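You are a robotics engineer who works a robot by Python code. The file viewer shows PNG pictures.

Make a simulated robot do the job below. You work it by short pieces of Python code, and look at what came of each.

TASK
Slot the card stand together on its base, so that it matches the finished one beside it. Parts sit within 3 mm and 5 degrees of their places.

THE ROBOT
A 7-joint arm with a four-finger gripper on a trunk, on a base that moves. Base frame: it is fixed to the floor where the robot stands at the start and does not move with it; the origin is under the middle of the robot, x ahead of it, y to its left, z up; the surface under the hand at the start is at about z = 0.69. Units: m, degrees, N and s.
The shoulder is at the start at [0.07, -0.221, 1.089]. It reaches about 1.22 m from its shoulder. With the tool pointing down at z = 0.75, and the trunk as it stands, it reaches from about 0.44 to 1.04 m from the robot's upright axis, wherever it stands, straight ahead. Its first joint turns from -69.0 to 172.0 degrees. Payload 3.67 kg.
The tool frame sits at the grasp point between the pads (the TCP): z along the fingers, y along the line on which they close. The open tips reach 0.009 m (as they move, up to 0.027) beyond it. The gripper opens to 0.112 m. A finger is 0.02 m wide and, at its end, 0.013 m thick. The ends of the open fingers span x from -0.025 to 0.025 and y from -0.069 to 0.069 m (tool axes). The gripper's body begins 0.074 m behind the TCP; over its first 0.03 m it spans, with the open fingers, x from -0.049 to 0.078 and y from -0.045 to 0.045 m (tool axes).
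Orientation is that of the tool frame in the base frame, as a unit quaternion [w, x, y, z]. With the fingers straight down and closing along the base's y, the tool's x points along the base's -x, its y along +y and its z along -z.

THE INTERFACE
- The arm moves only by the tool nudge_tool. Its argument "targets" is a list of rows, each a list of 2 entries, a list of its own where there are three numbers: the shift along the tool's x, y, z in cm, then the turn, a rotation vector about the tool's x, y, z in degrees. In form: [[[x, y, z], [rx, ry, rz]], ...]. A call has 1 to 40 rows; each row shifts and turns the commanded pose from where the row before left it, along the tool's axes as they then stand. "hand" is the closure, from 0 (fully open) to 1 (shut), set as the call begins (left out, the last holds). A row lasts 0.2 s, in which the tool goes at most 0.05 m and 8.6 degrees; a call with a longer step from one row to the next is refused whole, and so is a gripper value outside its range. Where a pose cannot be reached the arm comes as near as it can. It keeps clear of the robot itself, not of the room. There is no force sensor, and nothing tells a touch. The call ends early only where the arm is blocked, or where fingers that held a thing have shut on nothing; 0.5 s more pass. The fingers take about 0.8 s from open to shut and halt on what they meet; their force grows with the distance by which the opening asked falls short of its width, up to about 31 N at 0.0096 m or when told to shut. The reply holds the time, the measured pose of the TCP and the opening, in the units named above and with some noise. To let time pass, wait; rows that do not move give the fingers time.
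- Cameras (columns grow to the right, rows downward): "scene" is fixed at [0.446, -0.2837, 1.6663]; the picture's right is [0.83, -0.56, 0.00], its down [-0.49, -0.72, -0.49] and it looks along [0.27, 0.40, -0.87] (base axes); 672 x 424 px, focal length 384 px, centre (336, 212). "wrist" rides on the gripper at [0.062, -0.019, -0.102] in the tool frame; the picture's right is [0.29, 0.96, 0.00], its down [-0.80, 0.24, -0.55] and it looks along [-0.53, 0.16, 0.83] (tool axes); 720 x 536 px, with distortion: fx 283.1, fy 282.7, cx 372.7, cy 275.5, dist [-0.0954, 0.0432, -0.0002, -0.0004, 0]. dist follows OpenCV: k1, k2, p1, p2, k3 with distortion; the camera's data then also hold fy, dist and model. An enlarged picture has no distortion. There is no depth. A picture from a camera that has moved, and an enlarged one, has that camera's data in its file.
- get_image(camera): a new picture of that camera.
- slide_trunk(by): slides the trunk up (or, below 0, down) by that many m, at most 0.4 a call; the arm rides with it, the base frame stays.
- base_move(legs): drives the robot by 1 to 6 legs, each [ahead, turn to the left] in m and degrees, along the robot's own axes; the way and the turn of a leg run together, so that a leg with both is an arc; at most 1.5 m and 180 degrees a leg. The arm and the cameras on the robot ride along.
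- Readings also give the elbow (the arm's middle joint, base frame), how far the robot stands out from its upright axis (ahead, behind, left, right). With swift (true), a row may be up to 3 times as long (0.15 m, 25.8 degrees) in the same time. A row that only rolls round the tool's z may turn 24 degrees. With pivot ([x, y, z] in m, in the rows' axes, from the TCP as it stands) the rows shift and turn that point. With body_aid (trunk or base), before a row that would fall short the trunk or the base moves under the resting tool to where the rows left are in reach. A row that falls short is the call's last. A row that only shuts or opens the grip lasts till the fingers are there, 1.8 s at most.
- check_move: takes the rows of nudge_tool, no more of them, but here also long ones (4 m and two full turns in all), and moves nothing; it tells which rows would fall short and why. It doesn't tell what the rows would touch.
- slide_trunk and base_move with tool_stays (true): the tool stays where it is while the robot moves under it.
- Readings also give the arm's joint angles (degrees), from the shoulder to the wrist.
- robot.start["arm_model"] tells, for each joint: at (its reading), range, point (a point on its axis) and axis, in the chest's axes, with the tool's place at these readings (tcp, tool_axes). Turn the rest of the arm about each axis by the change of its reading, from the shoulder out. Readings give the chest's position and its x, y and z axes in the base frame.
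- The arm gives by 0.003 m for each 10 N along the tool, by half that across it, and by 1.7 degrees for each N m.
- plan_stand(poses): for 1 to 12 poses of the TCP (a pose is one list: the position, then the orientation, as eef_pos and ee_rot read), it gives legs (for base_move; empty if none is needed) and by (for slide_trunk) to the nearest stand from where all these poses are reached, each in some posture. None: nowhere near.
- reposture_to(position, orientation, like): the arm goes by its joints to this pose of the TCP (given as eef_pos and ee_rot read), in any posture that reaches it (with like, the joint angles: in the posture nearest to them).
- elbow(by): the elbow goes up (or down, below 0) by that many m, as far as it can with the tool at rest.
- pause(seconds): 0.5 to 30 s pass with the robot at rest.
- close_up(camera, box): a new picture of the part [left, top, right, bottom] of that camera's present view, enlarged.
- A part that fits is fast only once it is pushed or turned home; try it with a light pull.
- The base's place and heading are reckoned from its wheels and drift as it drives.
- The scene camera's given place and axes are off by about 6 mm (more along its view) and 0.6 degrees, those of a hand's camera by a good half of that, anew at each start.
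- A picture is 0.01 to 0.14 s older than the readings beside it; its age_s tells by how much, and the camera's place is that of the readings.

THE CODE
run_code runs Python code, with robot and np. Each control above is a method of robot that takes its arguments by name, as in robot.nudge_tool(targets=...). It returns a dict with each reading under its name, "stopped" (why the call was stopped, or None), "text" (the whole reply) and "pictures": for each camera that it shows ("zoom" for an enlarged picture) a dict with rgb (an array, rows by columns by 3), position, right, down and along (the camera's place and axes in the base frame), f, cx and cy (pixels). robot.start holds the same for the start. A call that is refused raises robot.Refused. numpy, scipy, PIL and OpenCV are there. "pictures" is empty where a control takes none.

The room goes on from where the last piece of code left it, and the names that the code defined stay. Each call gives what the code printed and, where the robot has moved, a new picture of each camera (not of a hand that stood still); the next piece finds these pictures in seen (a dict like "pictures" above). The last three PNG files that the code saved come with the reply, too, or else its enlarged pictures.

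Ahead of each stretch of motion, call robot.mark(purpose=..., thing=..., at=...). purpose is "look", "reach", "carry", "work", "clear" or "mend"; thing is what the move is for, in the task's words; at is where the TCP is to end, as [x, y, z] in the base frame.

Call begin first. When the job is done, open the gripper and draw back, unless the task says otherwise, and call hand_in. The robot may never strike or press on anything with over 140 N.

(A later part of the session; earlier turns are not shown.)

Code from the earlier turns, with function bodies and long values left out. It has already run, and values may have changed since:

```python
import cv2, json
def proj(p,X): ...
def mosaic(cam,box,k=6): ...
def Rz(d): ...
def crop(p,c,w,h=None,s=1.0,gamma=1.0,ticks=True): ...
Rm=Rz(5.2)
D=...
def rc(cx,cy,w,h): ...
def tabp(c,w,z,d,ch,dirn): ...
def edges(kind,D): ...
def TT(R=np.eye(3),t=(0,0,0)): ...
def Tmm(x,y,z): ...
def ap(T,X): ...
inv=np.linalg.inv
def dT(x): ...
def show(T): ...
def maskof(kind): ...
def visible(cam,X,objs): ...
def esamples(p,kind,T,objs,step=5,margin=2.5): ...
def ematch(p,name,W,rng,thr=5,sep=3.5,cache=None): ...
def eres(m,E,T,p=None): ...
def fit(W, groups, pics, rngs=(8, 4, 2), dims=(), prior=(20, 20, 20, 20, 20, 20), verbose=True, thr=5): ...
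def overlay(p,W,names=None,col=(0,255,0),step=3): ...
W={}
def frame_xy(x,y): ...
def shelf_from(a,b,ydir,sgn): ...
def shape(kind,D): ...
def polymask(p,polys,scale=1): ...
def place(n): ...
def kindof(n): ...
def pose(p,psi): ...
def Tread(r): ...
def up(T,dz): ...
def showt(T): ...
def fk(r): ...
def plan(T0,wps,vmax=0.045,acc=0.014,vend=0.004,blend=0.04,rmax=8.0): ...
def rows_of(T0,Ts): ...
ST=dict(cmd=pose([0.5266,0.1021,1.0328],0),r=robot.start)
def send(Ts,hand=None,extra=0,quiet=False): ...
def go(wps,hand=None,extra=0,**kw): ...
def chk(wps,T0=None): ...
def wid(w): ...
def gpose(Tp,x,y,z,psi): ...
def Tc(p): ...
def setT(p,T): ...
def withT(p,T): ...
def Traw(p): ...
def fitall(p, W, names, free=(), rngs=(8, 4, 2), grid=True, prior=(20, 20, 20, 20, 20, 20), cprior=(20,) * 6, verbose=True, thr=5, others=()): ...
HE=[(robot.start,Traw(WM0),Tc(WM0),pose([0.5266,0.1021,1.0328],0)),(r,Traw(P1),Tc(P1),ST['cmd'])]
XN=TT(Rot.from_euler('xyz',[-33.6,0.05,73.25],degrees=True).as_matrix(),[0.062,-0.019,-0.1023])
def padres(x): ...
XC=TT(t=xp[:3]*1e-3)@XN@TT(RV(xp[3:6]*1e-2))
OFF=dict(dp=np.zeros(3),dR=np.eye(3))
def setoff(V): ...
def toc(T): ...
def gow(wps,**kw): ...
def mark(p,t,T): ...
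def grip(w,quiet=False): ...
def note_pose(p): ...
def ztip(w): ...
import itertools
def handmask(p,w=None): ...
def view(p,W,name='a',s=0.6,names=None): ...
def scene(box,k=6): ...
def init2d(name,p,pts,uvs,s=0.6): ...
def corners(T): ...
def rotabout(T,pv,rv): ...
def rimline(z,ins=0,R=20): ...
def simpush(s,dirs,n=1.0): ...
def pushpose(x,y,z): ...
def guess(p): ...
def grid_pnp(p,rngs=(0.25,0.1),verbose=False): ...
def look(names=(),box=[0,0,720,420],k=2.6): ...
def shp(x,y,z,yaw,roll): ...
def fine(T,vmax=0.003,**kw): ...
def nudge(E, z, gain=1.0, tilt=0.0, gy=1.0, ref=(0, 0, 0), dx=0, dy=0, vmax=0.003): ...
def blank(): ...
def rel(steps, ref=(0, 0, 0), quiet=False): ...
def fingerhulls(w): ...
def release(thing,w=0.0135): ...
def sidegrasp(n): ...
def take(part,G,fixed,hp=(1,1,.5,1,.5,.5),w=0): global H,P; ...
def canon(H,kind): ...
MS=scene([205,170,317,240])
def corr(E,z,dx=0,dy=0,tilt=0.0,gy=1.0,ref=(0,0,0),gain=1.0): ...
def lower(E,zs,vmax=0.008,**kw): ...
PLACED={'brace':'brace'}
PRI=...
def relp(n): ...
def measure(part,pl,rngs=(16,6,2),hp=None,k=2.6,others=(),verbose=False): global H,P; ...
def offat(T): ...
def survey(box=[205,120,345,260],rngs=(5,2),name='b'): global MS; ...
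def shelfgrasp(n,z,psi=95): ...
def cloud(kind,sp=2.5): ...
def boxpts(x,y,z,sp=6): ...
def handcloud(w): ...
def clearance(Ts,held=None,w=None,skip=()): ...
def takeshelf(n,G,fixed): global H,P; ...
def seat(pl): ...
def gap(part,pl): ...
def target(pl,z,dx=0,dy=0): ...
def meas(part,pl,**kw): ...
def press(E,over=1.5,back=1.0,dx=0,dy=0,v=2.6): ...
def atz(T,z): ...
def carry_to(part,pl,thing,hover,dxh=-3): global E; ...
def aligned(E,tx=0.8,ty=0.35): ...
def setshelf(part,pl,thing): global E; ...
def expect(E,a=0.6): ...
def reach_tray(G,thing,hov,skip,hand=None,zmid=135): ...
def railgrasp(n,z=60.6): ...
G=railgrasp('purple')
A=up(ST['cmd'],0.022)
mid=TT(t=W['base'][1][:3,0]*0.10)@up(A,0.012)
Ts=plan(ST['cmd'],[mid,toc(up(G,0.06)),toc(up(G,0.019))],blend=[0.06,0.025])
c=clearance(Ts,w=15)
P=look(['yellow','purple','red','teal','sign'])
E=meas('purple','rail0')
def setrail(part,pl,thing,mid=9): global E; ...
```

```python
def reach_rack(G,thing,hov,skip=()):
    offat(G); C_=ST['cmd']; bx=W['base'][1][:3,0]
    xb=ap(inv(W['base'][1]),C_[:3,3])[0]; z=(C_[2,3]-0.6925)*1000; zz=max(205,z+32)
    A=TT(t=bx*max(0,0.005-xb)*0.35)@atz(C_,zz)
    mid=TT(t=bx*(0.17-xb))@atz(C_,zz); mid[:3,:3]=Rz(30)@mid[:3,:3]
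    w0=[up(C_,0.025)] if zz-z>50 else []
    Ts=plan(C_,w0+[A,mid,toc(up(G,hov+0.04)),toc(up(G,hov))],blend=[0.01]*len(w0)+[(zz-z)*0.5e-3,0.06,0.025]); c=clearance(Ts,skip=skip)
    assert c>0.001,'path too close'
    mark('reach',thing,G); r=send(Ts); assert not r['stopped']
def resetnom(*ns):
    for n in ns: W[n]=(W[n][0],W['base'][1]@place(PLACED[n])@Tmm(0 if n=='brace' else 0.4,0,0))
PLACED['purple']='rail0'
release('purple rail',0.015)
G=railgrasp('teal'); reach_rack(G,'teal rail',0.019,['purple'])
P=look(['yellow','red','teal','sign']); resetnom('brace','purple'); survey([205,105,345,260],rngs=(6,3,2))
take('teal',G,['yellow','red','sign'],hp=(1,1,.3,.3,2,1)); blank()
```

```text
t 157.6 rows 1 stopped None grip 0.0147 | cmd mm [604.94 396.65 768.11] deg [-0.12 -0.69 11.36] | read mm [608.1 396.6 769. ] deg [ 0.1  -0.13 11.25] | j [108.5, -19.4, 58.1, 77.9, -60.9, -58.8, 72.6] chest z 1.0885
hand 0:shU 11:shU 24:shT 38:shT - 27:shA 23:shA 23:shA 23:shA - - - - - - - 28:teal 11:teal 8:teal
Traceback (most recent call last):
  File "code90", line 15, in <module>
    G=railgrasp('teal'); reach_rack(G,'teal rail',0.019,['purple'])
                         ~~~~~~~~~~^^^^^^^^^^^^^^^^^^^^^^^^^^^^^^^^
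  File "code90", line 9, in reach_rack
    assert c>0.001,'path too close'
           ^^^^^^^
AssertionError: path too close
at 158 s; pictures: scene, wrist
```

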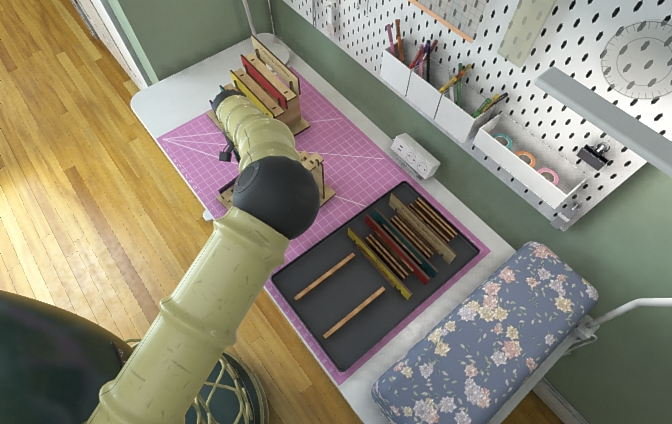

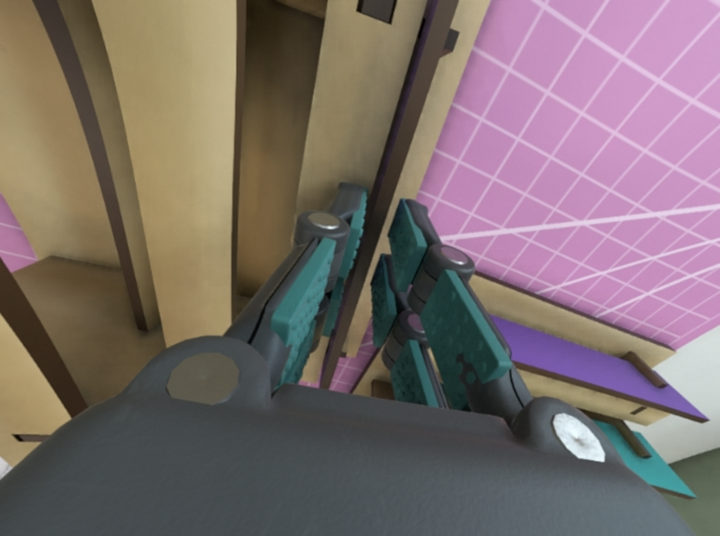

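```python
_clear=clearance
def clearance(Ts,held=None,w=None,skip=()):
    c0=ST['cmd']; ST['cmd']=Ts[0]
    try: return _clear(Ts[1:],held,w,skip)
    finally: ST['cmd']=c0
G=railgrasp('teal'); reach_rack(G,'teal rail',0.019,['purple'])
P=look(['yellow','red','teal','sign']); resetnom('brace','purple'); survey([205,105,345,260],rngs=(6,3,2))
take('teal',G,['yellow','red','sign'],hp=(1,1,.3,.3,2,1)); blank()
```

```text
hand 11:shU 24:shT 38:shT - 27:shA 23:shA 23:shA 23:shA - - - - - - - 28:teal 11:teal 8:teal
t 161.8 rows 19 stopped None grip 0.0147 | cmd mm [840.64 -31.01 777.78] deg [-0.36  0.19 95.15] | read mm [844.  -30.6 772.3] deg [ 0.33  0.15 95.11] | j [101.1, 20.9, 61.2, 81.6, -75.0, -67.9, -40.1] chest z 1.0888
grid 0 
cam d [ 0.07  0.61 -3.42 -0.02 -0.    0.04] sd [0.09 0.1  0.07 0.04 0.04 0.04] grid 0 
    yellow/w 187/531 0.07; red/w 7/417 0.41; teal/w 91/440 1.73; sign/w 145/311 0.23;
cmd mm [840.64 -31.01 777.78] deg [-0.36  0.19 95.15] 
raw mm [842.94 -29.71 772.57] deg [ 0.26  0.11 95.17] 
vis mm [841.14 -29.9  775.71] deg [ 0.28  0.11 95.15]
base mm [628.9  306.01 701.42] deg [ -0.01   0.02 -78.32]
   brace brace mm [ 0.03 -0.08  0.  ] deg [-0.    0.04  0.06]
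   side1 sideR mm [ 0.48 -0.35  0.38] deg [0.11 0.06 0.18]
   side2 sideL mm [ 0.81 -0.16  0.24] deg [ 0.11 -0.07  0.16]
   shU shelf0 mm [ 0.58 -0.56  0.08] deg [ 0.15  0.46 -0.07]
   shT shelf1 mm [ 0.41 -0.2   0.01] deg [0.11 0.15 0.01]
   shB shelf2 mm [ 0.89 -0.8   0.42] deg [ 0.05  0.26 -0.03]
   shA shelf3 mm [ 0.04 -0.66 -0.02] deg [0.02 0.07 0.01]
   purple rail0 mm [ 0.62 -0.16 -0.07] deg [-0.02  0.44  0.  ]
t 162.9 rows 4 stopped None grip 0.0147 | cmd mm [841.43 -32.51 758.28] deg [-0.64  0.08 95.2 ] | read mm [846.8 -32.6 752.3] deg [-0.01 -0.32 95.27] | j [100.1, 20.8, 60.4, 81.3, -75.4, -66.1, -40.2] chest z 1.0888
t 163.5 rows 1 stopped None grip 0.0062 | cmd mm [841.43 -32.51 758.28] deg [-0.64  0.08 95.2 ] | read mm [845.5 -31.8 752.2] deg [-0.01 -0.32 95.27] | j [100.1, 20.8, 60.4, 81.4, -75.5, -66.0, -40.1] chest z 1.0904
grid 0 
cam d [ 0.8  -2.46  3.25 -0.05  0.27  0.06] sd [0.05 0.08 0.03 0.04 0.03 0.03] grid 0 
    yellow/w 312/501 0.68; red/w 389/417 0.74; sign/w 194/332 0.48;
cmd mm [841.43 -32.51 758.28] deg [-0.64  0.08 95.2 ] 
raw mm [844.38 -32.08 752.62] deg [-0.08 -0.32 95.17] 
vis mm [841.59 -32.85 751.73] deg [ 0.07 -0.31 95.22]
teal mm [840.99 -27.33 696.17] deg [-0.15  0.57  5.32] | d [-0.57  0.14  0.56 -0.29  0.74  0.24] sd [0.05 0.11 0.26 0.26 0.08 0.05]
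    [('teal', 'w', 226, 349, 0.23)]
H mm [-5.25  0.03 55.58] deg [179.55  -0.5  -90.09]
at 164 s; pictures: scene, wrist, b.png
```

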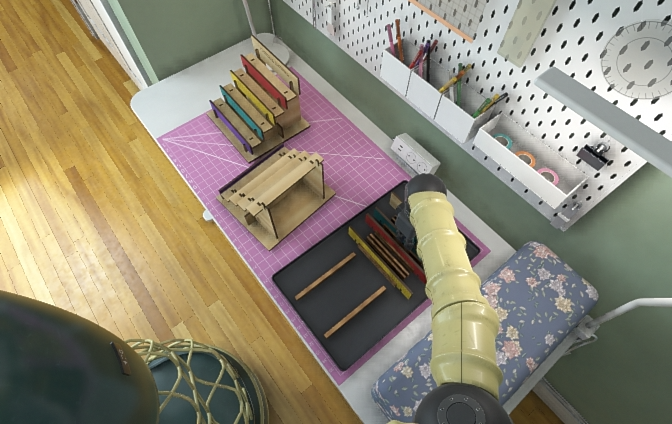

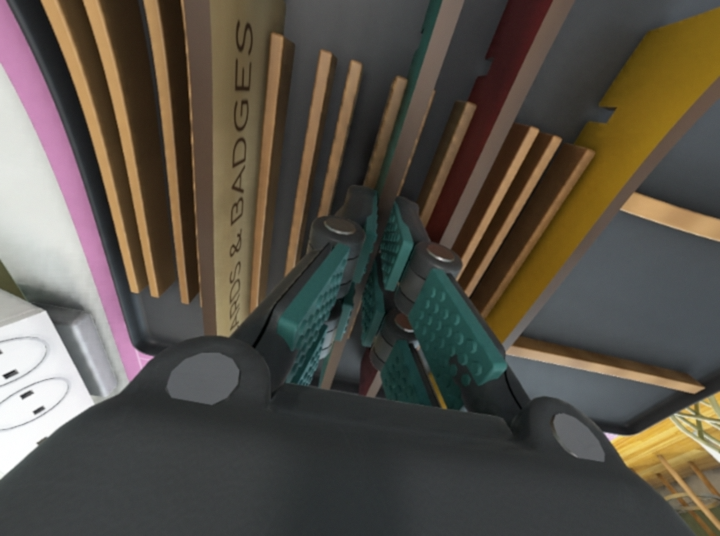

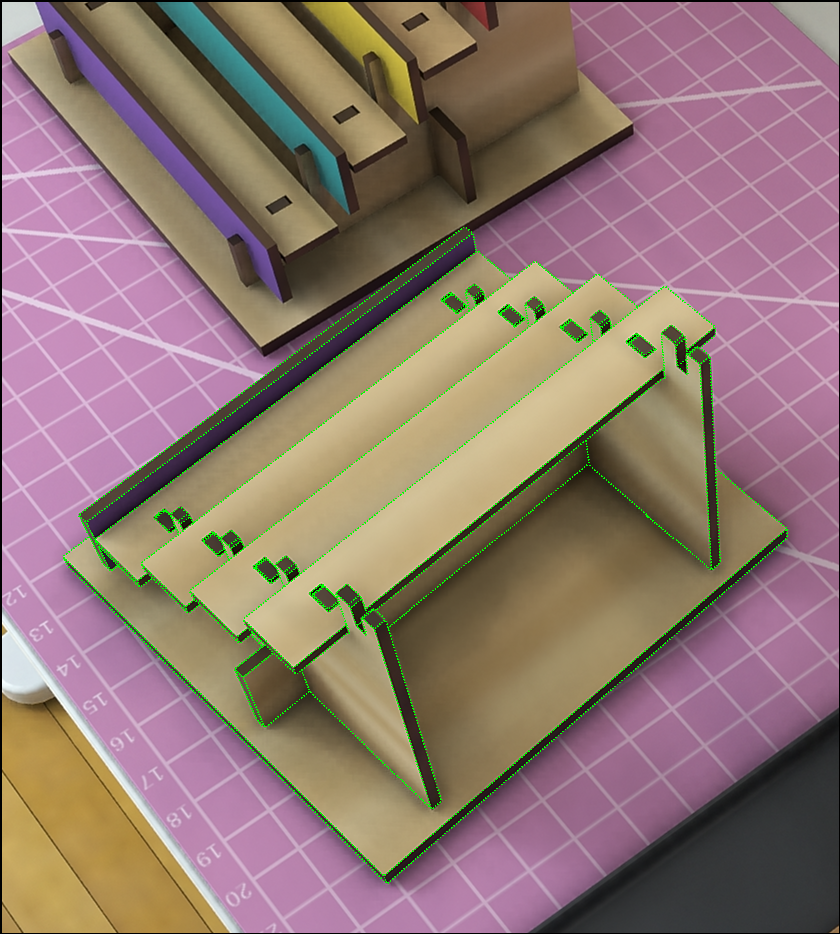

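```python
HE.pop(); HE.pop(); OFF['raw']=np.array([0.0,0.0,0.0005])
MT=scene([335,215,447,305])
RK=['yellow','red','sign']+[n for n in W if n.startswith('rack')]
W_={n:W[n] for n in ['yellow','red','rack0-1','rack01','rack1-1','rack11','rack2-1']}; T0=W_['yellow'][1]
fit(W_,[list(W_)],[MT],rngs=(10,5,2),prior=(5,5,.02,.02,.02,2),verbose=False); print(show(inv(T0)@W_['yellow'][1]))
view(MT,W_,'a',1.5)
```

```text
mm [ 2.51  0.37 -0.  ] deg [ 0.   -0.    0.03]
at 164 s; pictures: a.png
```

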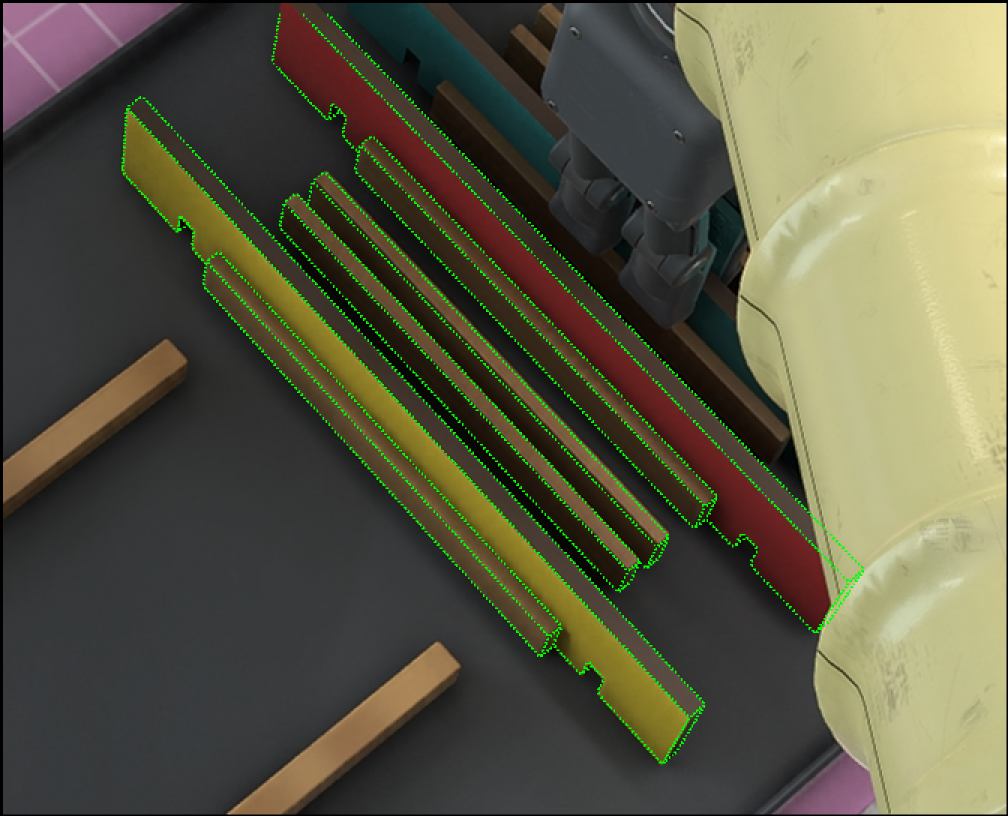

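```python
A_=W_['yellow'][1]@inv(T0)
for n in RK+['teal']: W[n]=(W[n][0],A_@W[n][1])
def coarse(p,names,r=5):
    g=cv2.GaussianBlur(p['rgb'].astype(np.float32),(0,0),1.5)
    gx=cv2.Sobel(g,-1,1,0); gy=cv2.Sobel(g,-1,0,1); mag=np.sqrt((gx**2+gy**2).sum(2)); mag=np.minimum(mag,80)
    Xs=[]
    for n in names:
        ids,fr,uv,nr=esamples(p,*W[n],list(W.values()),step=12); Eg=edges(W[n][0],D)
        if len(ids): Xs.append(ap(W[n][1],Eg[ids,0]+fr[:,None]*(Eg[ids,1]-Eg[ids,0])))
    Xs=np.concatenate(Xs); best=np.zeros(3)
    for rr,st,sg in((r,1.0,4),(1,0.25,1.5)):
        m=cv2.GaussianBlur(mag,(0,0),sg); sc=[]; cand=[best+np.array(d) for d in itertools.product(np.arange(-rr,rr+1e-6,st),repeat=3)]
        for d in cand:
            uv=np.clip(np.round(proj(p,Xs-d*1e-3)).astype(int),0,[m.shape[1]-1,m.shape[0]-1]); sc.append(m[uv[:,1],uv[:,0]].mean())
        best=cand[int(np.argmax(sc))]
    p['position']=p['position']+best*1e-3; print('coarse',best,round(max(sc),1))
def lookrack(names):
    p=handmask(guess(mosaic('wrist',[0,0,720,420],2.6))); coarse(p,names+[n for n in W if n.startswith('rack')])
    fitall(p,W,names,rngs=(6,3,2),grid=False,cprior=(.5,.5,.5,.05,.05,.05)); note_pose(p); return p
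guess(P); coarse(P,RK); fitall(P,W,['yellow','red','sign'],rngs=(6,3,2),grid=False,cprior=(.5,.5,.5,.05,.05,.05)); note_pose(P); setoff(ST['V'])
fit(W,['teal'],[P],rngs=(10,4,2),prior=(1,1,.3,.3,2,1)); H=inv(ST['V'])@W['teal'][1]; print(show(H))
carry_to('teal','rail1','teal rail',39,dxh=-1.0)
lower(expect(E,0.7),[34,16],dx=0.1,gy=1,vmax=0.007)
E=meas('teal','rail1')
```

```text
coarse [-0.25 -0.5  -2.  ] 54.0
cam d [ 0.24  0.16 -0.19 -0.07 -0.21  0.01] sd [0.04 0.05 0.03 0.04 0.02 0.02] grid 0 
    yellow/w 171/501 0.46; red/w 391/417 0.35; sign/w 308/333 0.22;
cmd mm [841.43 -32.51 758.28] deg [-0.64  0.08 95.2 ] 
raw mm [844.38 -32.08 752.62] deg [-0.08 -0.32 95.17] 
vis mm [844.1  -32.49 751.41] deg [-0.16 -0.39 95.1 ]
teal mm [843.75 -26.72 696.56] deg [-0.24  0.4   5.21] | d [ 0.29 -0.06  0.38 -0.16 -0.29 -0.23] sd [0.04 0.11 0.24 0.25 0.08 0.04]
    [('teal', 'w', 227, 349, 0.13)]
mm [-5.41 -0.02 54.89] deg [179.38  -0.55 -90.11]
hand 10:red 33:red - - - - - - - - - - - - - - - - 37:shB 35:shT
held 23:red 23:red 38:red - - - - - - - - 22:side2 21:side1 21:side1 - - - 27:shT 10:shT 7:shT
t 168.5 rows 21 stopped None grip 0.0062 | cmd mm [612.34 349.47 837.66] deg [-0.79 -1.08 11.36] | read mm [616.3 351.7 838.1] deg [-0.39 -0.42 11.59] | j [114.4, -13.5, 60.6, 84.2, -59.5, -61.1, 71.7] chest z 1.0901
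grid 321 base 258/292 0.30; brace 162/239 0.04; side1 183/346 0.22; side2 265/309 0.26; shU 147/209 0.03; shT 142/294 0.05; shB 328/436 0.06; shA 539/566 0.05; purple 264/272 0.06; teal 407/422 0.04;
base mm [629.17 305.99 701.64] deg [ -0.09   0.01 -78.24] cmd-vis [-1.75 -3.67 -2.47]
H mm [-5.3  -0.11 55.72] deg [179.52  -0.23 -90.08] 
ERR mm [-1.11  0.49 40.45] deg [ 0.08 -0.3  -0.09]
SEAT mm [-1.22  0.82 40.16] deg [ 0.17 -0.29 -0.1 ] spread 0.35 near [-1.37  0.99 39.89] far [-1.06  0.64 40.42]
expect 13 mm [ 0.27  0.26 39.02] deg [ 0.17 -0.29 -0.13]
t 170.3 rows 7 stopped None grip 0.0062 | cmd mm [612.02 349.57 814.64] deg [-0.79 -1.08 11.49] | read mm [613.4 349.2 814. ] deg [-0.51 -0.52 11.59] | j [113.4, -14.3, 58.9, 84.4, -60.0, -59.2, 72.3] chest z 1.0901
grid 322 base 144/303 0.04; brace 270/400 0.04; side1 161/341 0.46; side2 90/122 0.13; shU 146/203 0.03; shT 187/274 0.10; shB 377/460 0.07; shA 297/336 0.10; purple 172/297 0.04; teal 373/422 0.04;
base mm [629.21 306.15 701.61] deg [ -0.08  -0.03 -78.4 ] cmd-vis [ 0.73 -2.17 -0.07]
H mm [-5.32 -0.09 55.66] deg [179.51  -0.26 -90.08] 
ERR mm [-0.05 -2.69 15.16] deg [ 0.05 -0.3   0.04]
SEAT mm [-0.19 -2.28 14.87] deg [ 0.12 -0.33 -0.04] spread 0.69 near [-0.25 -1.93 14.68] far [-0.13 -2.63 15.06]
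at 170 s; pictures: scene, wrist
```

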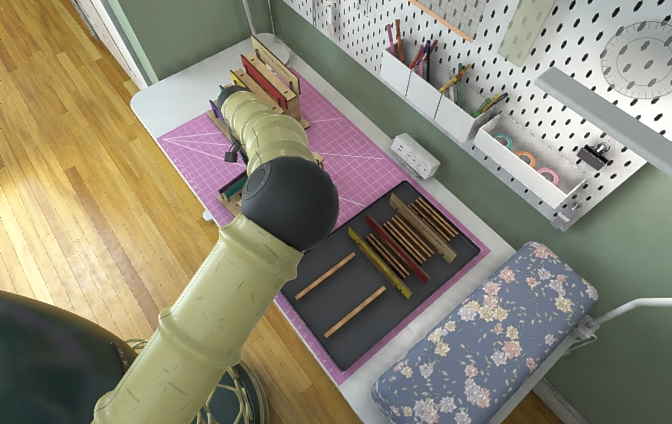

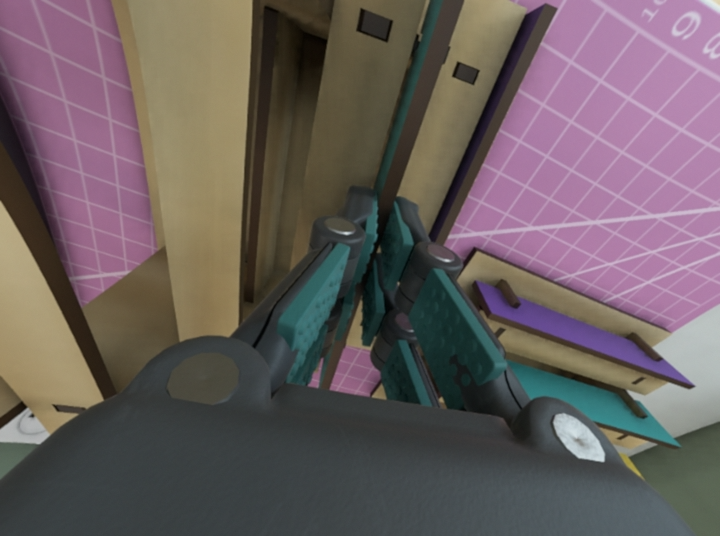

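```python
rel([(0,0.8,0.1),(0,1.6,0.0)])
E=meas('teal','rail1')
if aligned(E,0.6,0.6):
    mark('work','teal rail, pressed into its notches',target('rail1',0))
    z=E[2,3]*1000-9; rel([(0,0,-z*0.2),(0,0,-z*0.55),(0,0,-z)]); E=meas('teal','rail1')
view(P,W)
```

```text
t 171.1 rows 2 stopped None grip 0.0062 | cmd mm [613.59 349.89 814.63] deg [-0.79 -1.08 11.49] | read mm [616.2 351.1 813.7] deg [-0.5  -0.41 11.59] | j [112.9, -14.1, 59.3, 84.0, -60.5, -59.7, 72.2] chest z 1.0899
grid 318 base 147/294 0.05; brace 267/389 0.04; side1 177/342 0.38; side2 88/112 0.12; shU 155/200 0.03; shT 185/271 0.09; shB 378/461 0.05; shA 305/342 0.09; purple 162/285 0.04; teal 384/423 0.04;
base mm [629.59 306.29 701.6 ] deg [ -0.1   -0.05 -78.41] cmd-vis [-0.29 -2.62 -0.24]
H mm [-5.31 -0.11 55.64] deg [179.49  -0.24 -90.08] 
ERR mm [-0.28 -0.51 15.36] deg [-0.02 -0.22  0.09]
SEAT mm [-0.39 -0.29 15.09] deg [ 0.04 -0.27 -0.02] spread 1.17 near [-0.42  0.29 15.02] far [-0.35 -0.88 15.15]
t 172.1 rows 3 stopped None grip 0.0062 | cmd mm [613.58 349.89 808.55] deg [-0.79 -1.08 11.49] | read mm [616.2 350.4 808.3] deg [-0.5  -0.41 11.59] | j [112.6, -14.3, 58.9, 84.0, -60.6, -59.3, 72.2] chest z 1.0878
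grid 306 base 214/243 0.07; brace 243/382 0.03; side1 152/310 0.19; side2 78/102 0.20; shU 159/216 0.03; shT 202/272 0.07; shB 367/467 0.05; shA 181/246 0.06; purple 284/286 0.05; teal 351/416 0.04;
base mm [629.53 306.27 701.57] deg [ -0.12  -0.05 -78.43] cmd-vis [-0.27 -2.44 -0.51]
H mm [-5.26 -0.12 55.61] deg [179.49  -0.23 -90.08] 
ERR mm [-0.05 -0.59  9.6 ] deg [-0.   -0.29  0.13]
SEAT mm [-0.18 -0.36  9.33] deg [ 0.05 -0.34  0.  ] spread 1.05 near [-0.17  0.16  9.25] far [-0.18 -0.89  9.42]
at 172 s; pictures: scene, wrist, a.png
```

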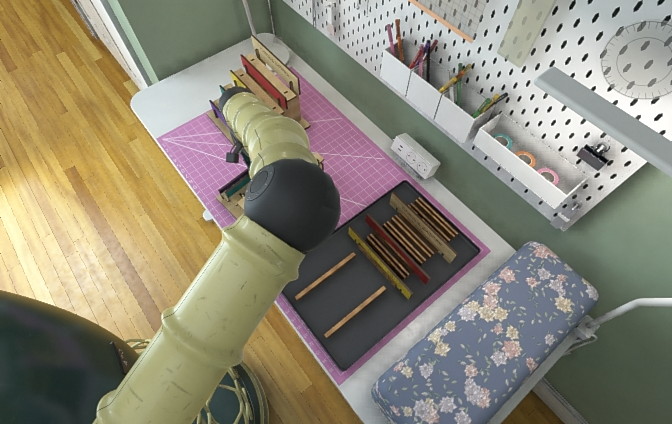

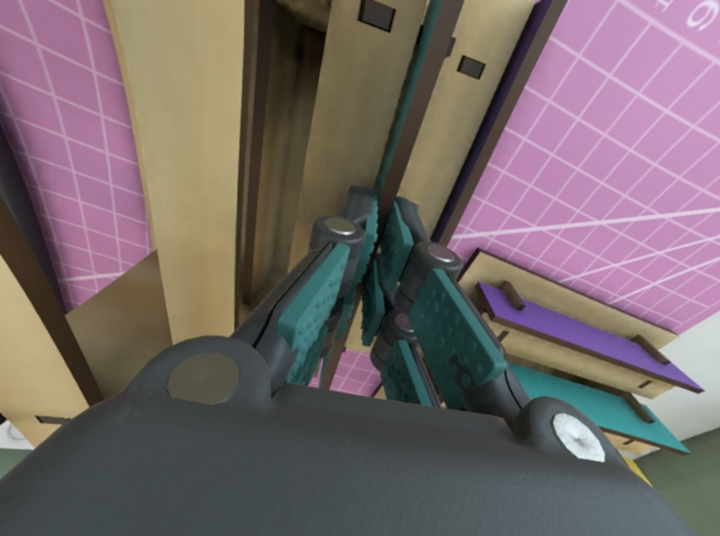

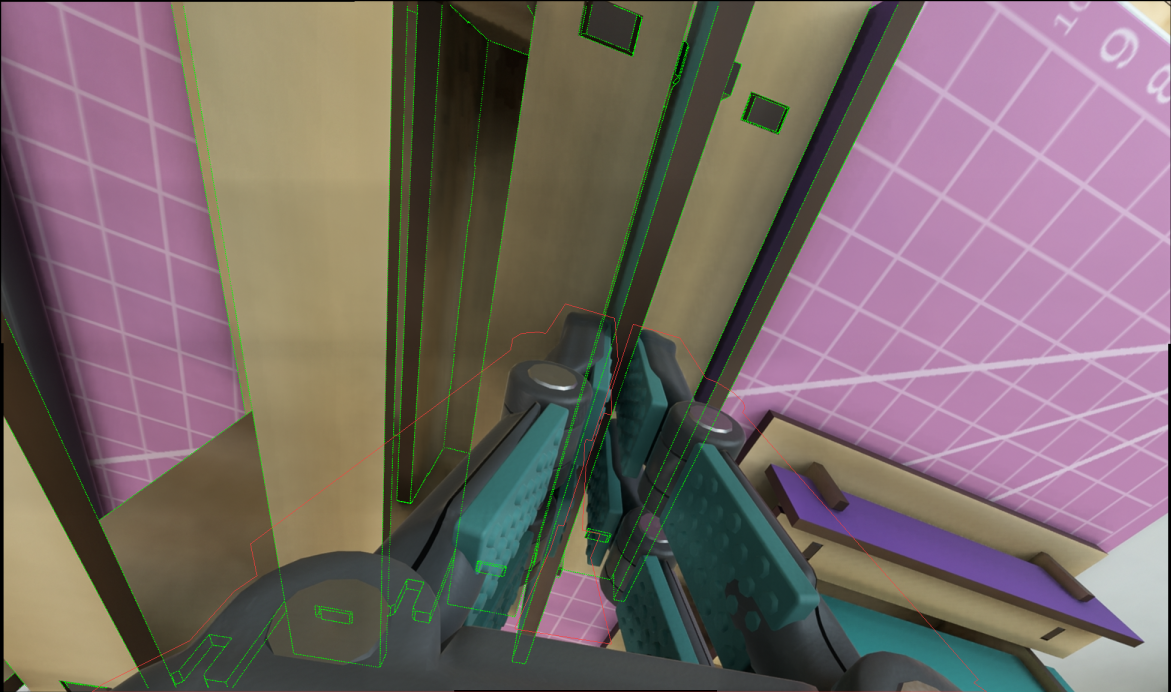

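```python
rel([(0,0,-1.5),(0,0,-3.6),(0,0,-5.2)])
release('teal rail',0.015)
P=look(); PLACED['teal']='rail1'; resetnom('teal')
fit(W,['teal'],[P],rngs=(12,5,2),prior=(.5,.5,3,1,1,.5)); print(show(relp('teal'))); view(P,W)
```

```text
t 172.9 rows 3 stopped None grip 0.0062 | cmd mm [613.57 349.88 803.35] deg [-0.79 -1.08 11.49] | read mm [618.1 349.6 804.1] deg [-0.5  -0.41 11.59] | j [112.4, -14.5, 58.6, 83.8, -60.7, -59.0, 72.2] chest z 1.0879
t 173.5 rows 1 stopped None grip 0.0145 | cmd mm [613.57 349.88 803.35] deg [-0.79 -1.08 11.49] | read mm [617.8 349.9 804.6] deg [-0.5  -0.41 11.59] | j [112.4, -14.4, 58.6, 83.8, -60.6, -59.0, 72.2] chest z 1.0879
grid 303 0.012
cmd mm [613.57 349.88 803.35] deg [-0.79 -1.08 11.49] 
raw mm [616.43 351.11 804.1 ] deg [-0.47 -0.5  11.67] 
vis mm [614.61 352.55 805.48] deg [-0.49 -0.44 11.58]
teal mm [620.36 351.75 763.08] deg [ -0.79   2.14 -78.3 ] | d [ 0.76  0.02 19.19 -1.18  3.82  0.26] sd [0.05 0.5  0.42 0.51 0.07 0.06]
    [('teal', 'w', 376, 537, 0.1)]
mm [ 1.16  0.02 19.19] deg [-0.67  2.19  0.14]
at 174 s; pictures: scene, wrist, a.png
```

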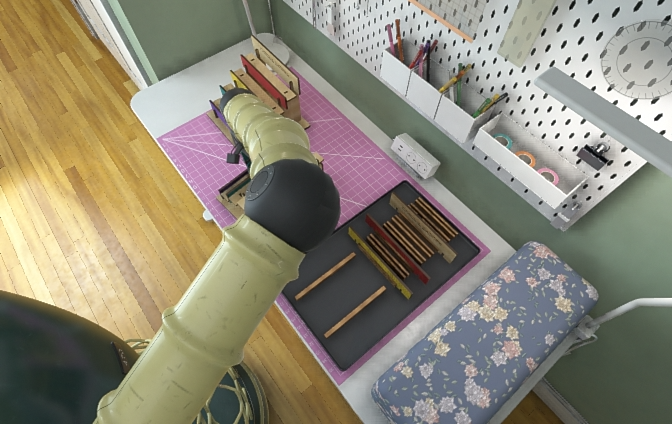

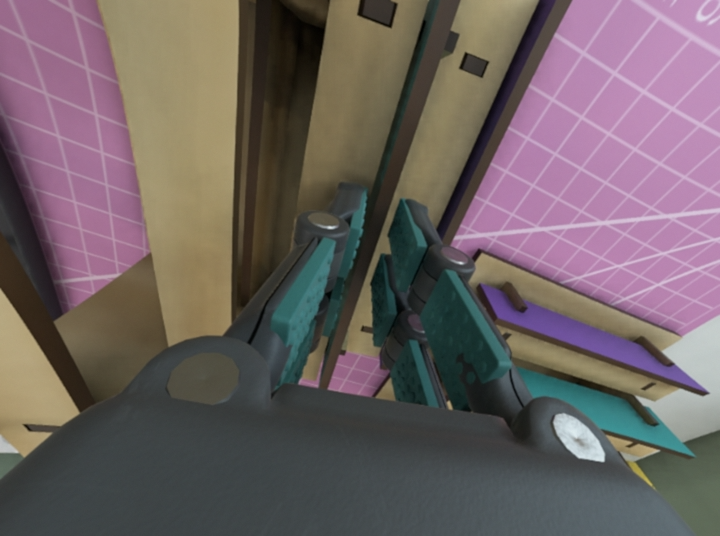

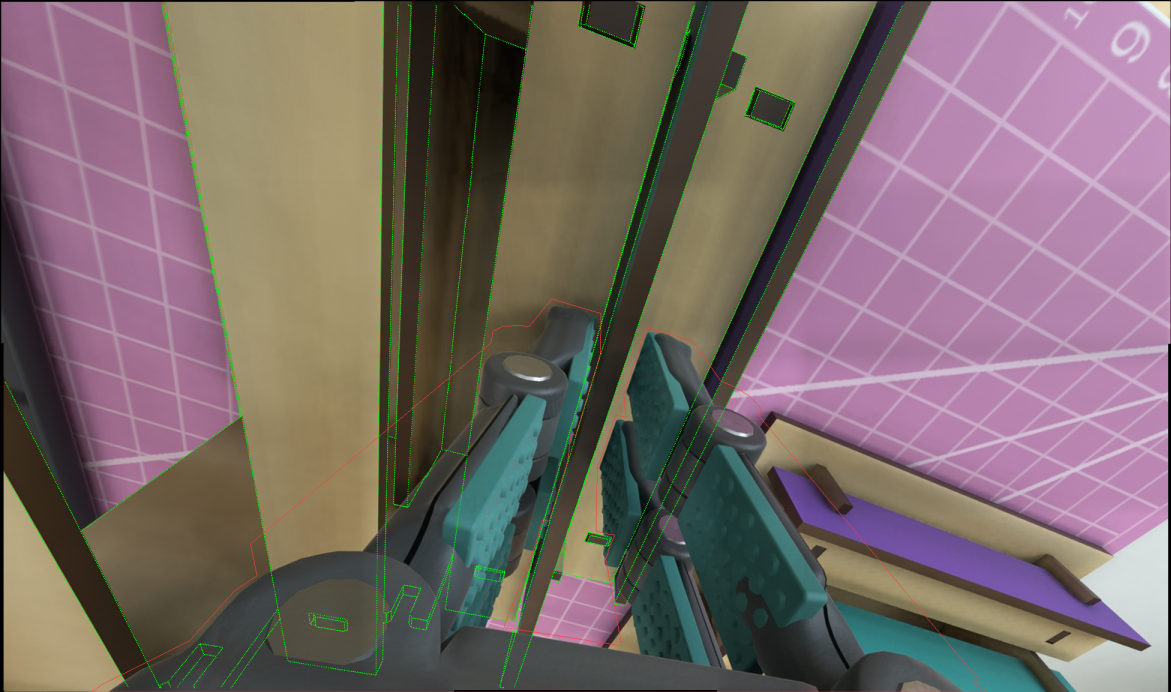

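```python
resetnom('teal')
MS=scene([205,155,317,225]); c_=crop(MS,ap(W['teal'][1],[0,-0.10,0.03]),200,160,5,0.6); view(c_,W,'a',1)
c2=crop(P,[1150,130],260,260,4,0.5)|dict(mask=None); view(c2,W,'b',1)
```

```text
at 174 s; pictures: a.png, b.png
```

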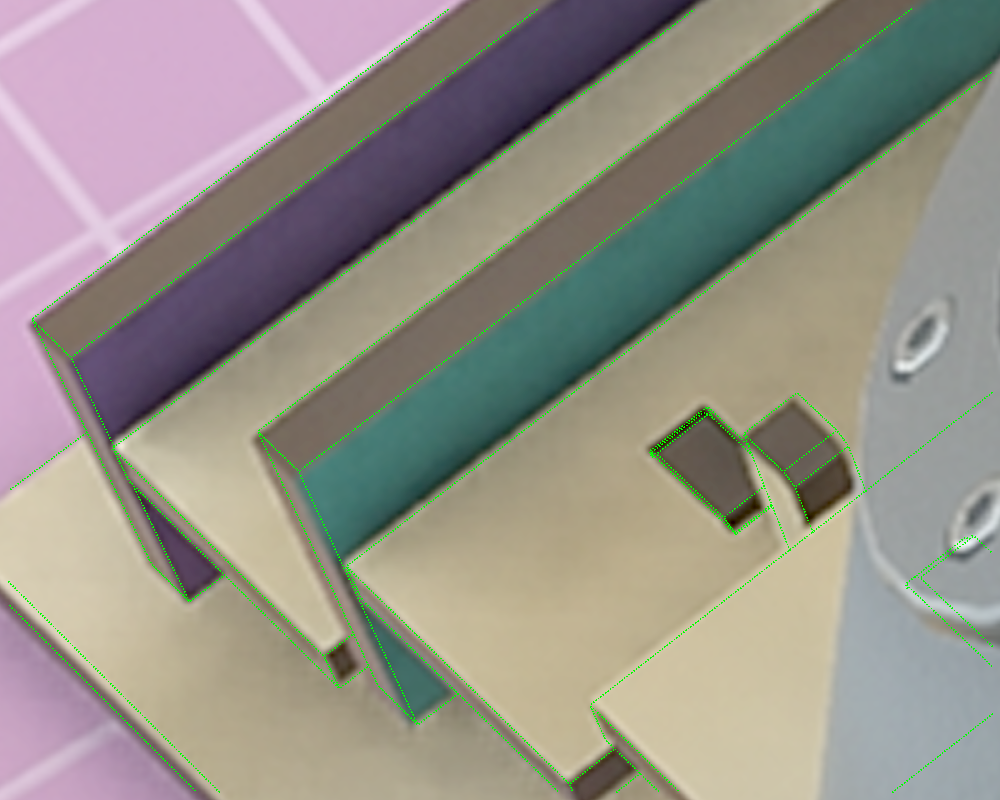

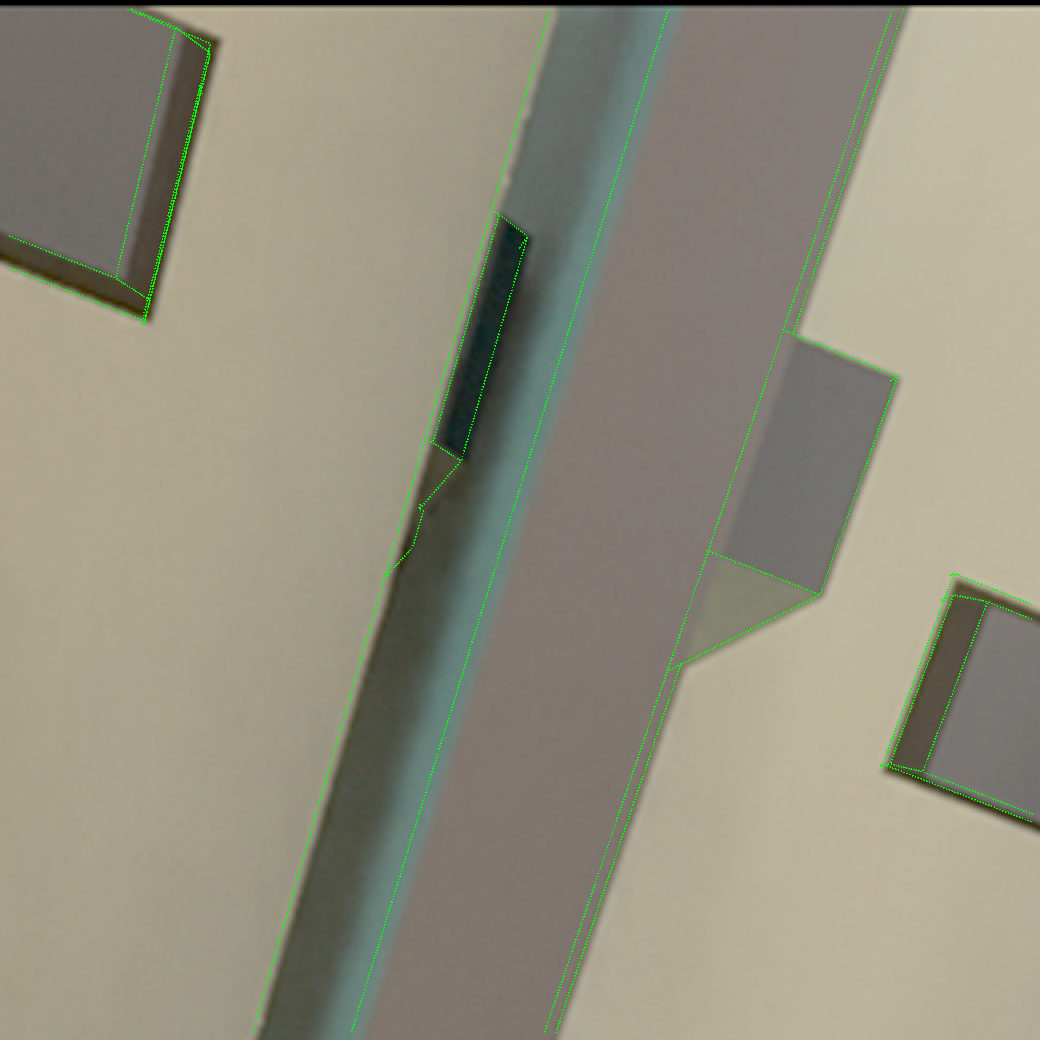

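```python
def resurvey(box=[205,105,345,260]):
    T=W['base'][1]; W['base']=('base',TT(Rz(np.degrees(np.arctan2(T[1,0],T[0,0]))),[T[0,3],T[1,3],0.70145]))
    resetnom(*PLACED)
    for n in('side1','side2'): W[n]=('side',W[n][1]@Tmm(0.2,0,0.35))
    survey(box,rngs=(5,3,2))
G=railgrasp('yellow'); reach_rack(G,'yellow rail',0.019,['teal'])
resurvey()
P=lookrack(['yellow','red','sign']); view(P,W)
```

```text
hand 13:shT 26:shB 38:shB 21:shA 22:shA 22:shA 35:shA - - - - - - 29:yellow 11:yellow 8:yellow
t 177.4 rows 17 stopped None grip 0.0145 | cmd mm [749.41 -39.28 777.73] deg [-0.6   0.38 95.15] | read mm [754.8 -38.1 772.3] deg [ 0.    0.   94.94] | j [105.7, 25.5, 57.8, 97.6, -77.9, -63.7, -29.7] chest z 1.088
base mm [628.97 306.21 701.45] deg [  0.     0.   -78.36]
   brace brace mm [-0.02 -0.03 -0.  ] deg [0.   0.12 0.03]
   side1 sideR mm [ 0.32 -0.16  0.35] deg [ 0.1  -0.    0.16]
   side2 sideL mm [0.44 0.01 0.35] deg [ 0.15 -0.    0.16]
   shU shelf0 mm [0.15 0.29 0.01] deg [-0.01 -0.    0.  ]
   shT shelf1 mm [0.07 0.21 0.03] deg [-0.    0.01  0.06]
   shB shelf2 mm [ 0.25 -0.05 -0.05] deg [-0.02  0.   -0.02]
   shA shelf3 mm [-0.19 -0.02  0.01] deg [-0.01  0.01  0.03]
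   purple rail0 mm [ 0.32 -0.14 -0.06] deg [ 0.01  0.42 -0.04]
   teal rail1 mm [ 0.06 -0.08  0.02] deg [ 0.01  0.38 -0.02]
coarse [ 2.  -2.5 -2.5] 58.5
cam d [-0.15  1.13 -1.01 -0.   -0.01 -0.06] sd [0.05 0.08 0.06 0.04 0.03 0.02] grid 0 
    yellow/w 486/541 0.17; red/w 282/297 0.57; sign/w 244/317 0.27;
cmd mm [749.41 -39.28 777.73] deg [-0.6   0.38 95.15] 
raw mm [752.36 -37.53 773.03] deg [-0.09 -0.05 94.87] 
vis mm [752.55 -38.17 773.38] deg [-0.11 -0.06 94.9 ]
at 177 s; pictures: scene, wrist, b.png, a.png
```

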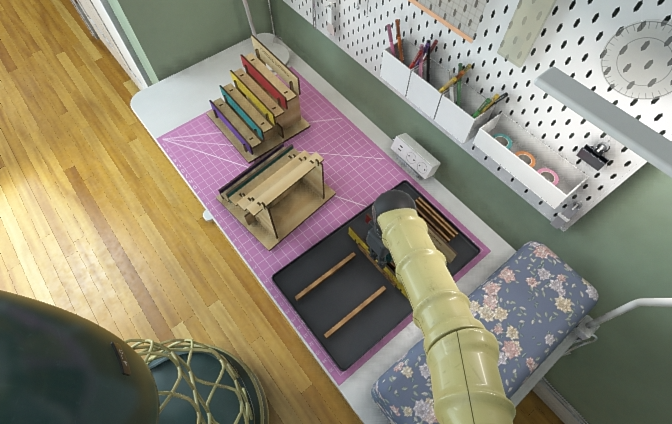

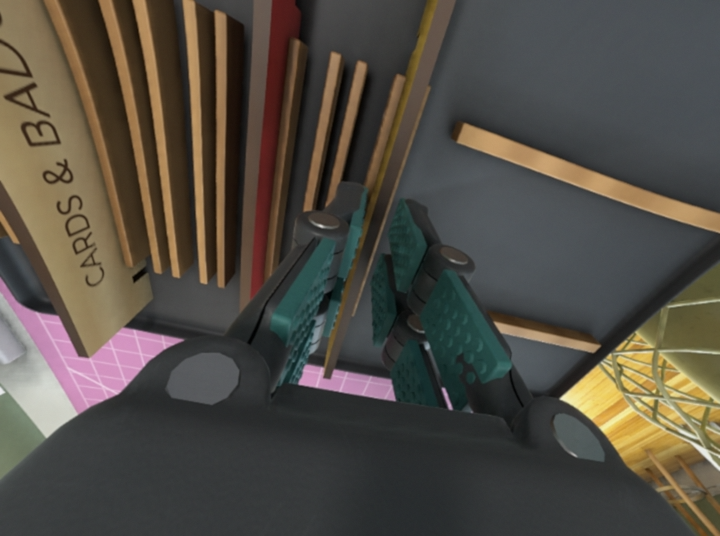

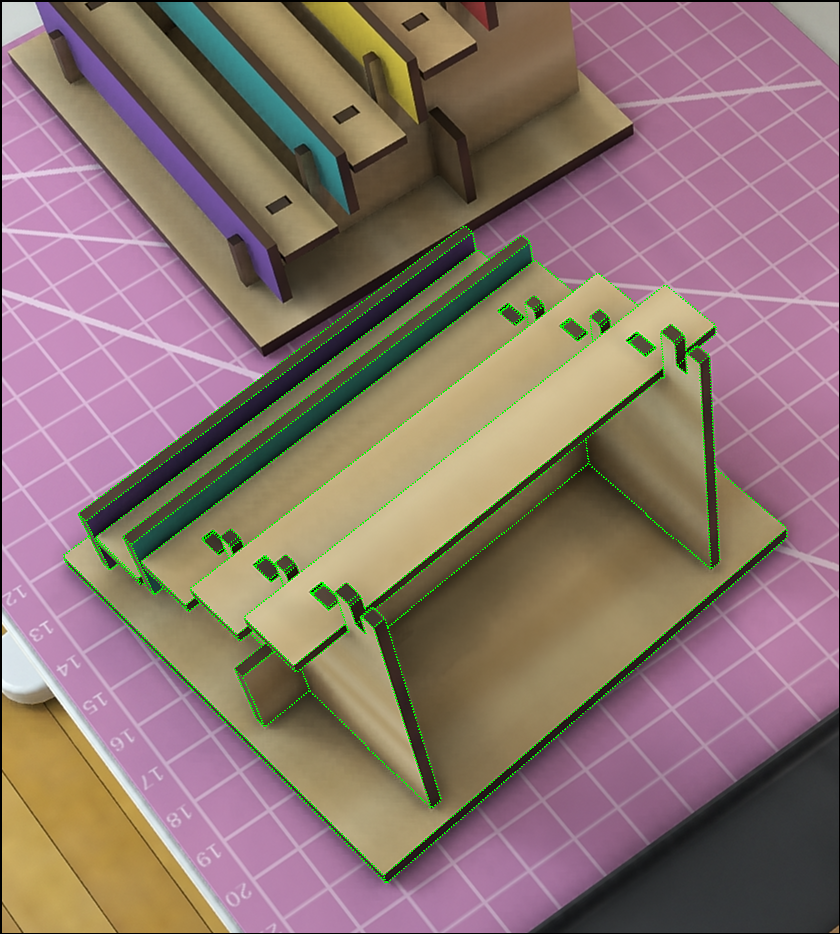

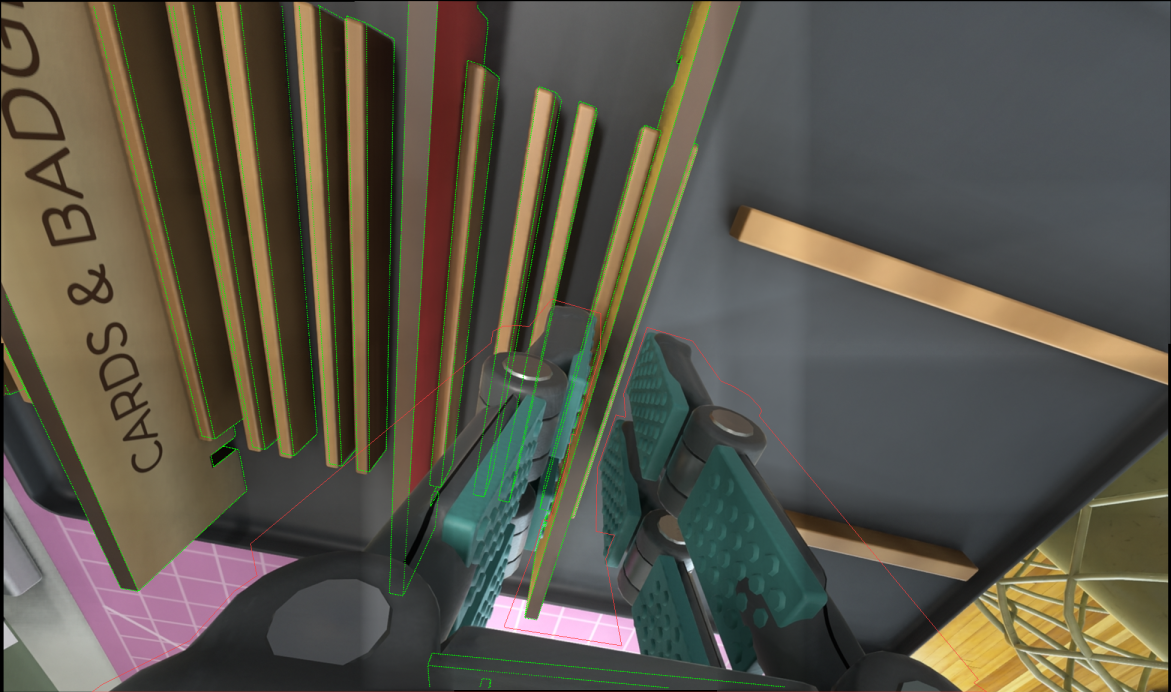

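```python
def measure(part,pl,rngs=(14,6,2),hp=(1,1,.5,.3,.6,.5),k=2.6):
    global P,H
    P=handmask(guess(mosaic('wrist',[0,0,720,420],k))); P=grid_pnp(P); n=len(P['gobs']); assert n>50
    fixed=['base']+[q for q in PLACED if q!=part]
    W[part]=(W[part][0],Tc(P)@inv(XC)@H)
    ms=fitall(P,W,[],free=[fixed,part],rngs=rngs,prior=[PRI['base'],hp],cprior=(.3,.3,.3,.05,.05,.05),verbose=False)
    print('grid',n,' '.join('%s %d/%d %.2f;'%(m['name'],len(m['ids']),m['tot'],np.median(abs(eres(m,edges(W[m['name']][0],D),W[m['name']][1])))) for m in ms))
    V=Tc(P)@inv(XC); HE.append((ST['r'],Traw(P),Tc(P),ST['cmd'].copy())); ST['V']=V; OFF['raw']=0.5*OFF['raw']+0.5*(V[:3,3]-(Traw(P)@inv(XN))[:3,3])
    H=inv(V)@W[part][1]; E=inv(W['base'][1]@place(pl))@W[part][1]; setoff(V)
    print('base',show(W['base'][1]),'cmd-vis',(OFF['dp']*1000).round(2)); print('H',show(H),'\nERR',show(E)); blank(); return E
def takerack(part,G,fixed):
    global P,H
    setoff(ST['V']); G=G.copy()
    top=G.copy(); top[2,3]=ST['V'][2,3]-0.005
    gow([top,G],acc=0.004,vend=0.002,blend=0.004); grip(0)
    P=lookrack(fixed); fit(W,[part],[P],rngs=(12,5,2),prior=(1,1,.3,.3,2,1)); H=inv(ST['V'])@W[part][1]; print('H',show(H)); setoff(ST['V'])
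    assert 0.004<ST['r']['grip_width']<0.008
takerack('yellow',G,['red','sign'])
carry_to('yellow','rail2','yellow rail',39,dxh=-1.0)
lower(expect(E,0.5),[34,16],dx=0.1,dy=0.3,gy=1,vmax=0.007)
E=meas('yellow','rail2')
if aligned(E,0.6,0.6): setrail('yellow','rail2','yellow rail')
```

```text
t 178.4 rows 4 stopped None grip 0.0145 | cmd mm [748.35 -40.17 760.64] deg [-0.49  0.44 95.45] | read mm [751.9 -39.2 756.3] deg [ 0.    0.   95.27] | j [104.9, 25.1, 56.8, 97.5, -78.7, -62.4, -29.8] chest z 1.088
t 179.4 rows 1 stopped None grip 0.0062 | cmd mm [748.35 -40.17 760.64] deg [-0.49  0.44 95.45] | read mm [752.  -39.5 756.1] deg [ 0.    0.   95.27] | j [104.9, 25.1, 56.8, 97.5, -78.7, -62.4, -29.8] chest z 1.088
coarse [-0.75 -0.75 -2.  ] 55.4
cam d [-0.76  0.59  0.22 -0.04 -0.07  0.02] sd [0.09 0.13 0.21 0.05 0.04 0.04] grid 0 
    red/w 257/312 0.37; sign/w 127/236 0.46;
cmd mm [748.35 -40.17 760.64] deg [-0.49  0.44 95.45] 
raw mm [751.27 -37.85 756.37] deg [ 0.06 -0.14 95.45] 
vis mm [751.24 -38.32 754.89] deg [ 0.04 -0.17 95.42]
yellow mm [751.29 -34.64 695.72] deg [-0.02 -0.15  5.43] | d [ 0.21  0.42  0.03 -0.05 -0.24  0.35] sd [0.04 0.1  0.23 0.25 0.08 0.04]
    [('yellow', 'w', 308, 356, 0.07)]
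H mm [-3.49 -0.44 59.18] deg [179.81   0.19 -90.  ]
hand - - - - - - - - - - - - - - - - 38:shA 37:shA
held - - - - - - - - - - 36:side2 22:side2 20:side1 23:side1 - 27:shB 10:shB 6:shB
t 183.7 rows 19 stopped None grip 0.0062 | cmd mm [623.99 303.52 875.87] deg [-0.05 -0.7  11.45] | read mm [629.4 301.3 875.3] deg [ 0.33 -0.15 11.71] | j [118.0, -7.8, 60.4, 89.2, -57.4, -60.5, 69.2] chest z 1.0879
grid 325 base 10/43 0.80; side1 156/318 1.03; side2 77/82 0.40; shU 115/167 0.42; shT 158/188 0.43; shB 76/295 0.27; shA 421/425 0.16; purple 258/260 0.15; teal 251/275 0.97; yellow 315/424 0.04;
base mm [628.93 306.22 701.49] deg [ -0.02   0.06 -78.41] cmd-vis [-2.53  0.85 -0.38]
H mm [-3.43 -0.35 59.63] deg [179.82   0.15 -90.08] 
ERR mm [ 2.17  0.45 38.62] deg [0.   0.14 0.07]
SEAT mm [ 1.81  0.75 38.26] deg [0.   0.2  0.11] spread 0.06 near [ 1.98  0.78 38.26] far [ 1.64  0.72 38.27]
expect 10 mm [ 0.19  0.2  38.66] deg [0.   0.2  0.13]
t 185.2 rows 6 stopped None grip 0.0062 | cmd mm [624.05 303.65 853.21] deg [-0.05 -0.7  11.31] | read mm [626.9 303.7 854.1] deg [ 0.33 -0.15 11.71] | j [117.1, -8.8, 59.0, 89.1, -57.8, -58.9, 69.6] chest z 1.0879
grid 290 base 13/24 0.83; side1 112/331 1.15; side2 93/118 0.43; shU 125/171 0.51; shT 156/184 0.47; shB 197/278 0.19; shA 450/452 0.11; purple 281/282 0.12; teal 270/281 1.08; yellow 345/424 0.04;
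base mm [628.93 306.25 701.46] deg [ -0.03   0.08 -78.41] cmd-vis [-1.4  -1.44 -1.9 ]
H mm [-3.41 -0.35 59.69] deg [179.8    0.15 -90.08] 
ERR mm [-0.4  -0.08 17.45] deg [0.   0.1  0.06]
SEAT mm [-0.79  0.21 17.1 ] deg [0.   0.19 0.1 ] spread 0.06 near [-0.63  0.24 17.09] far [-0.95  0.18 17.11]
at 185 s; pictures: scene, wrist
```

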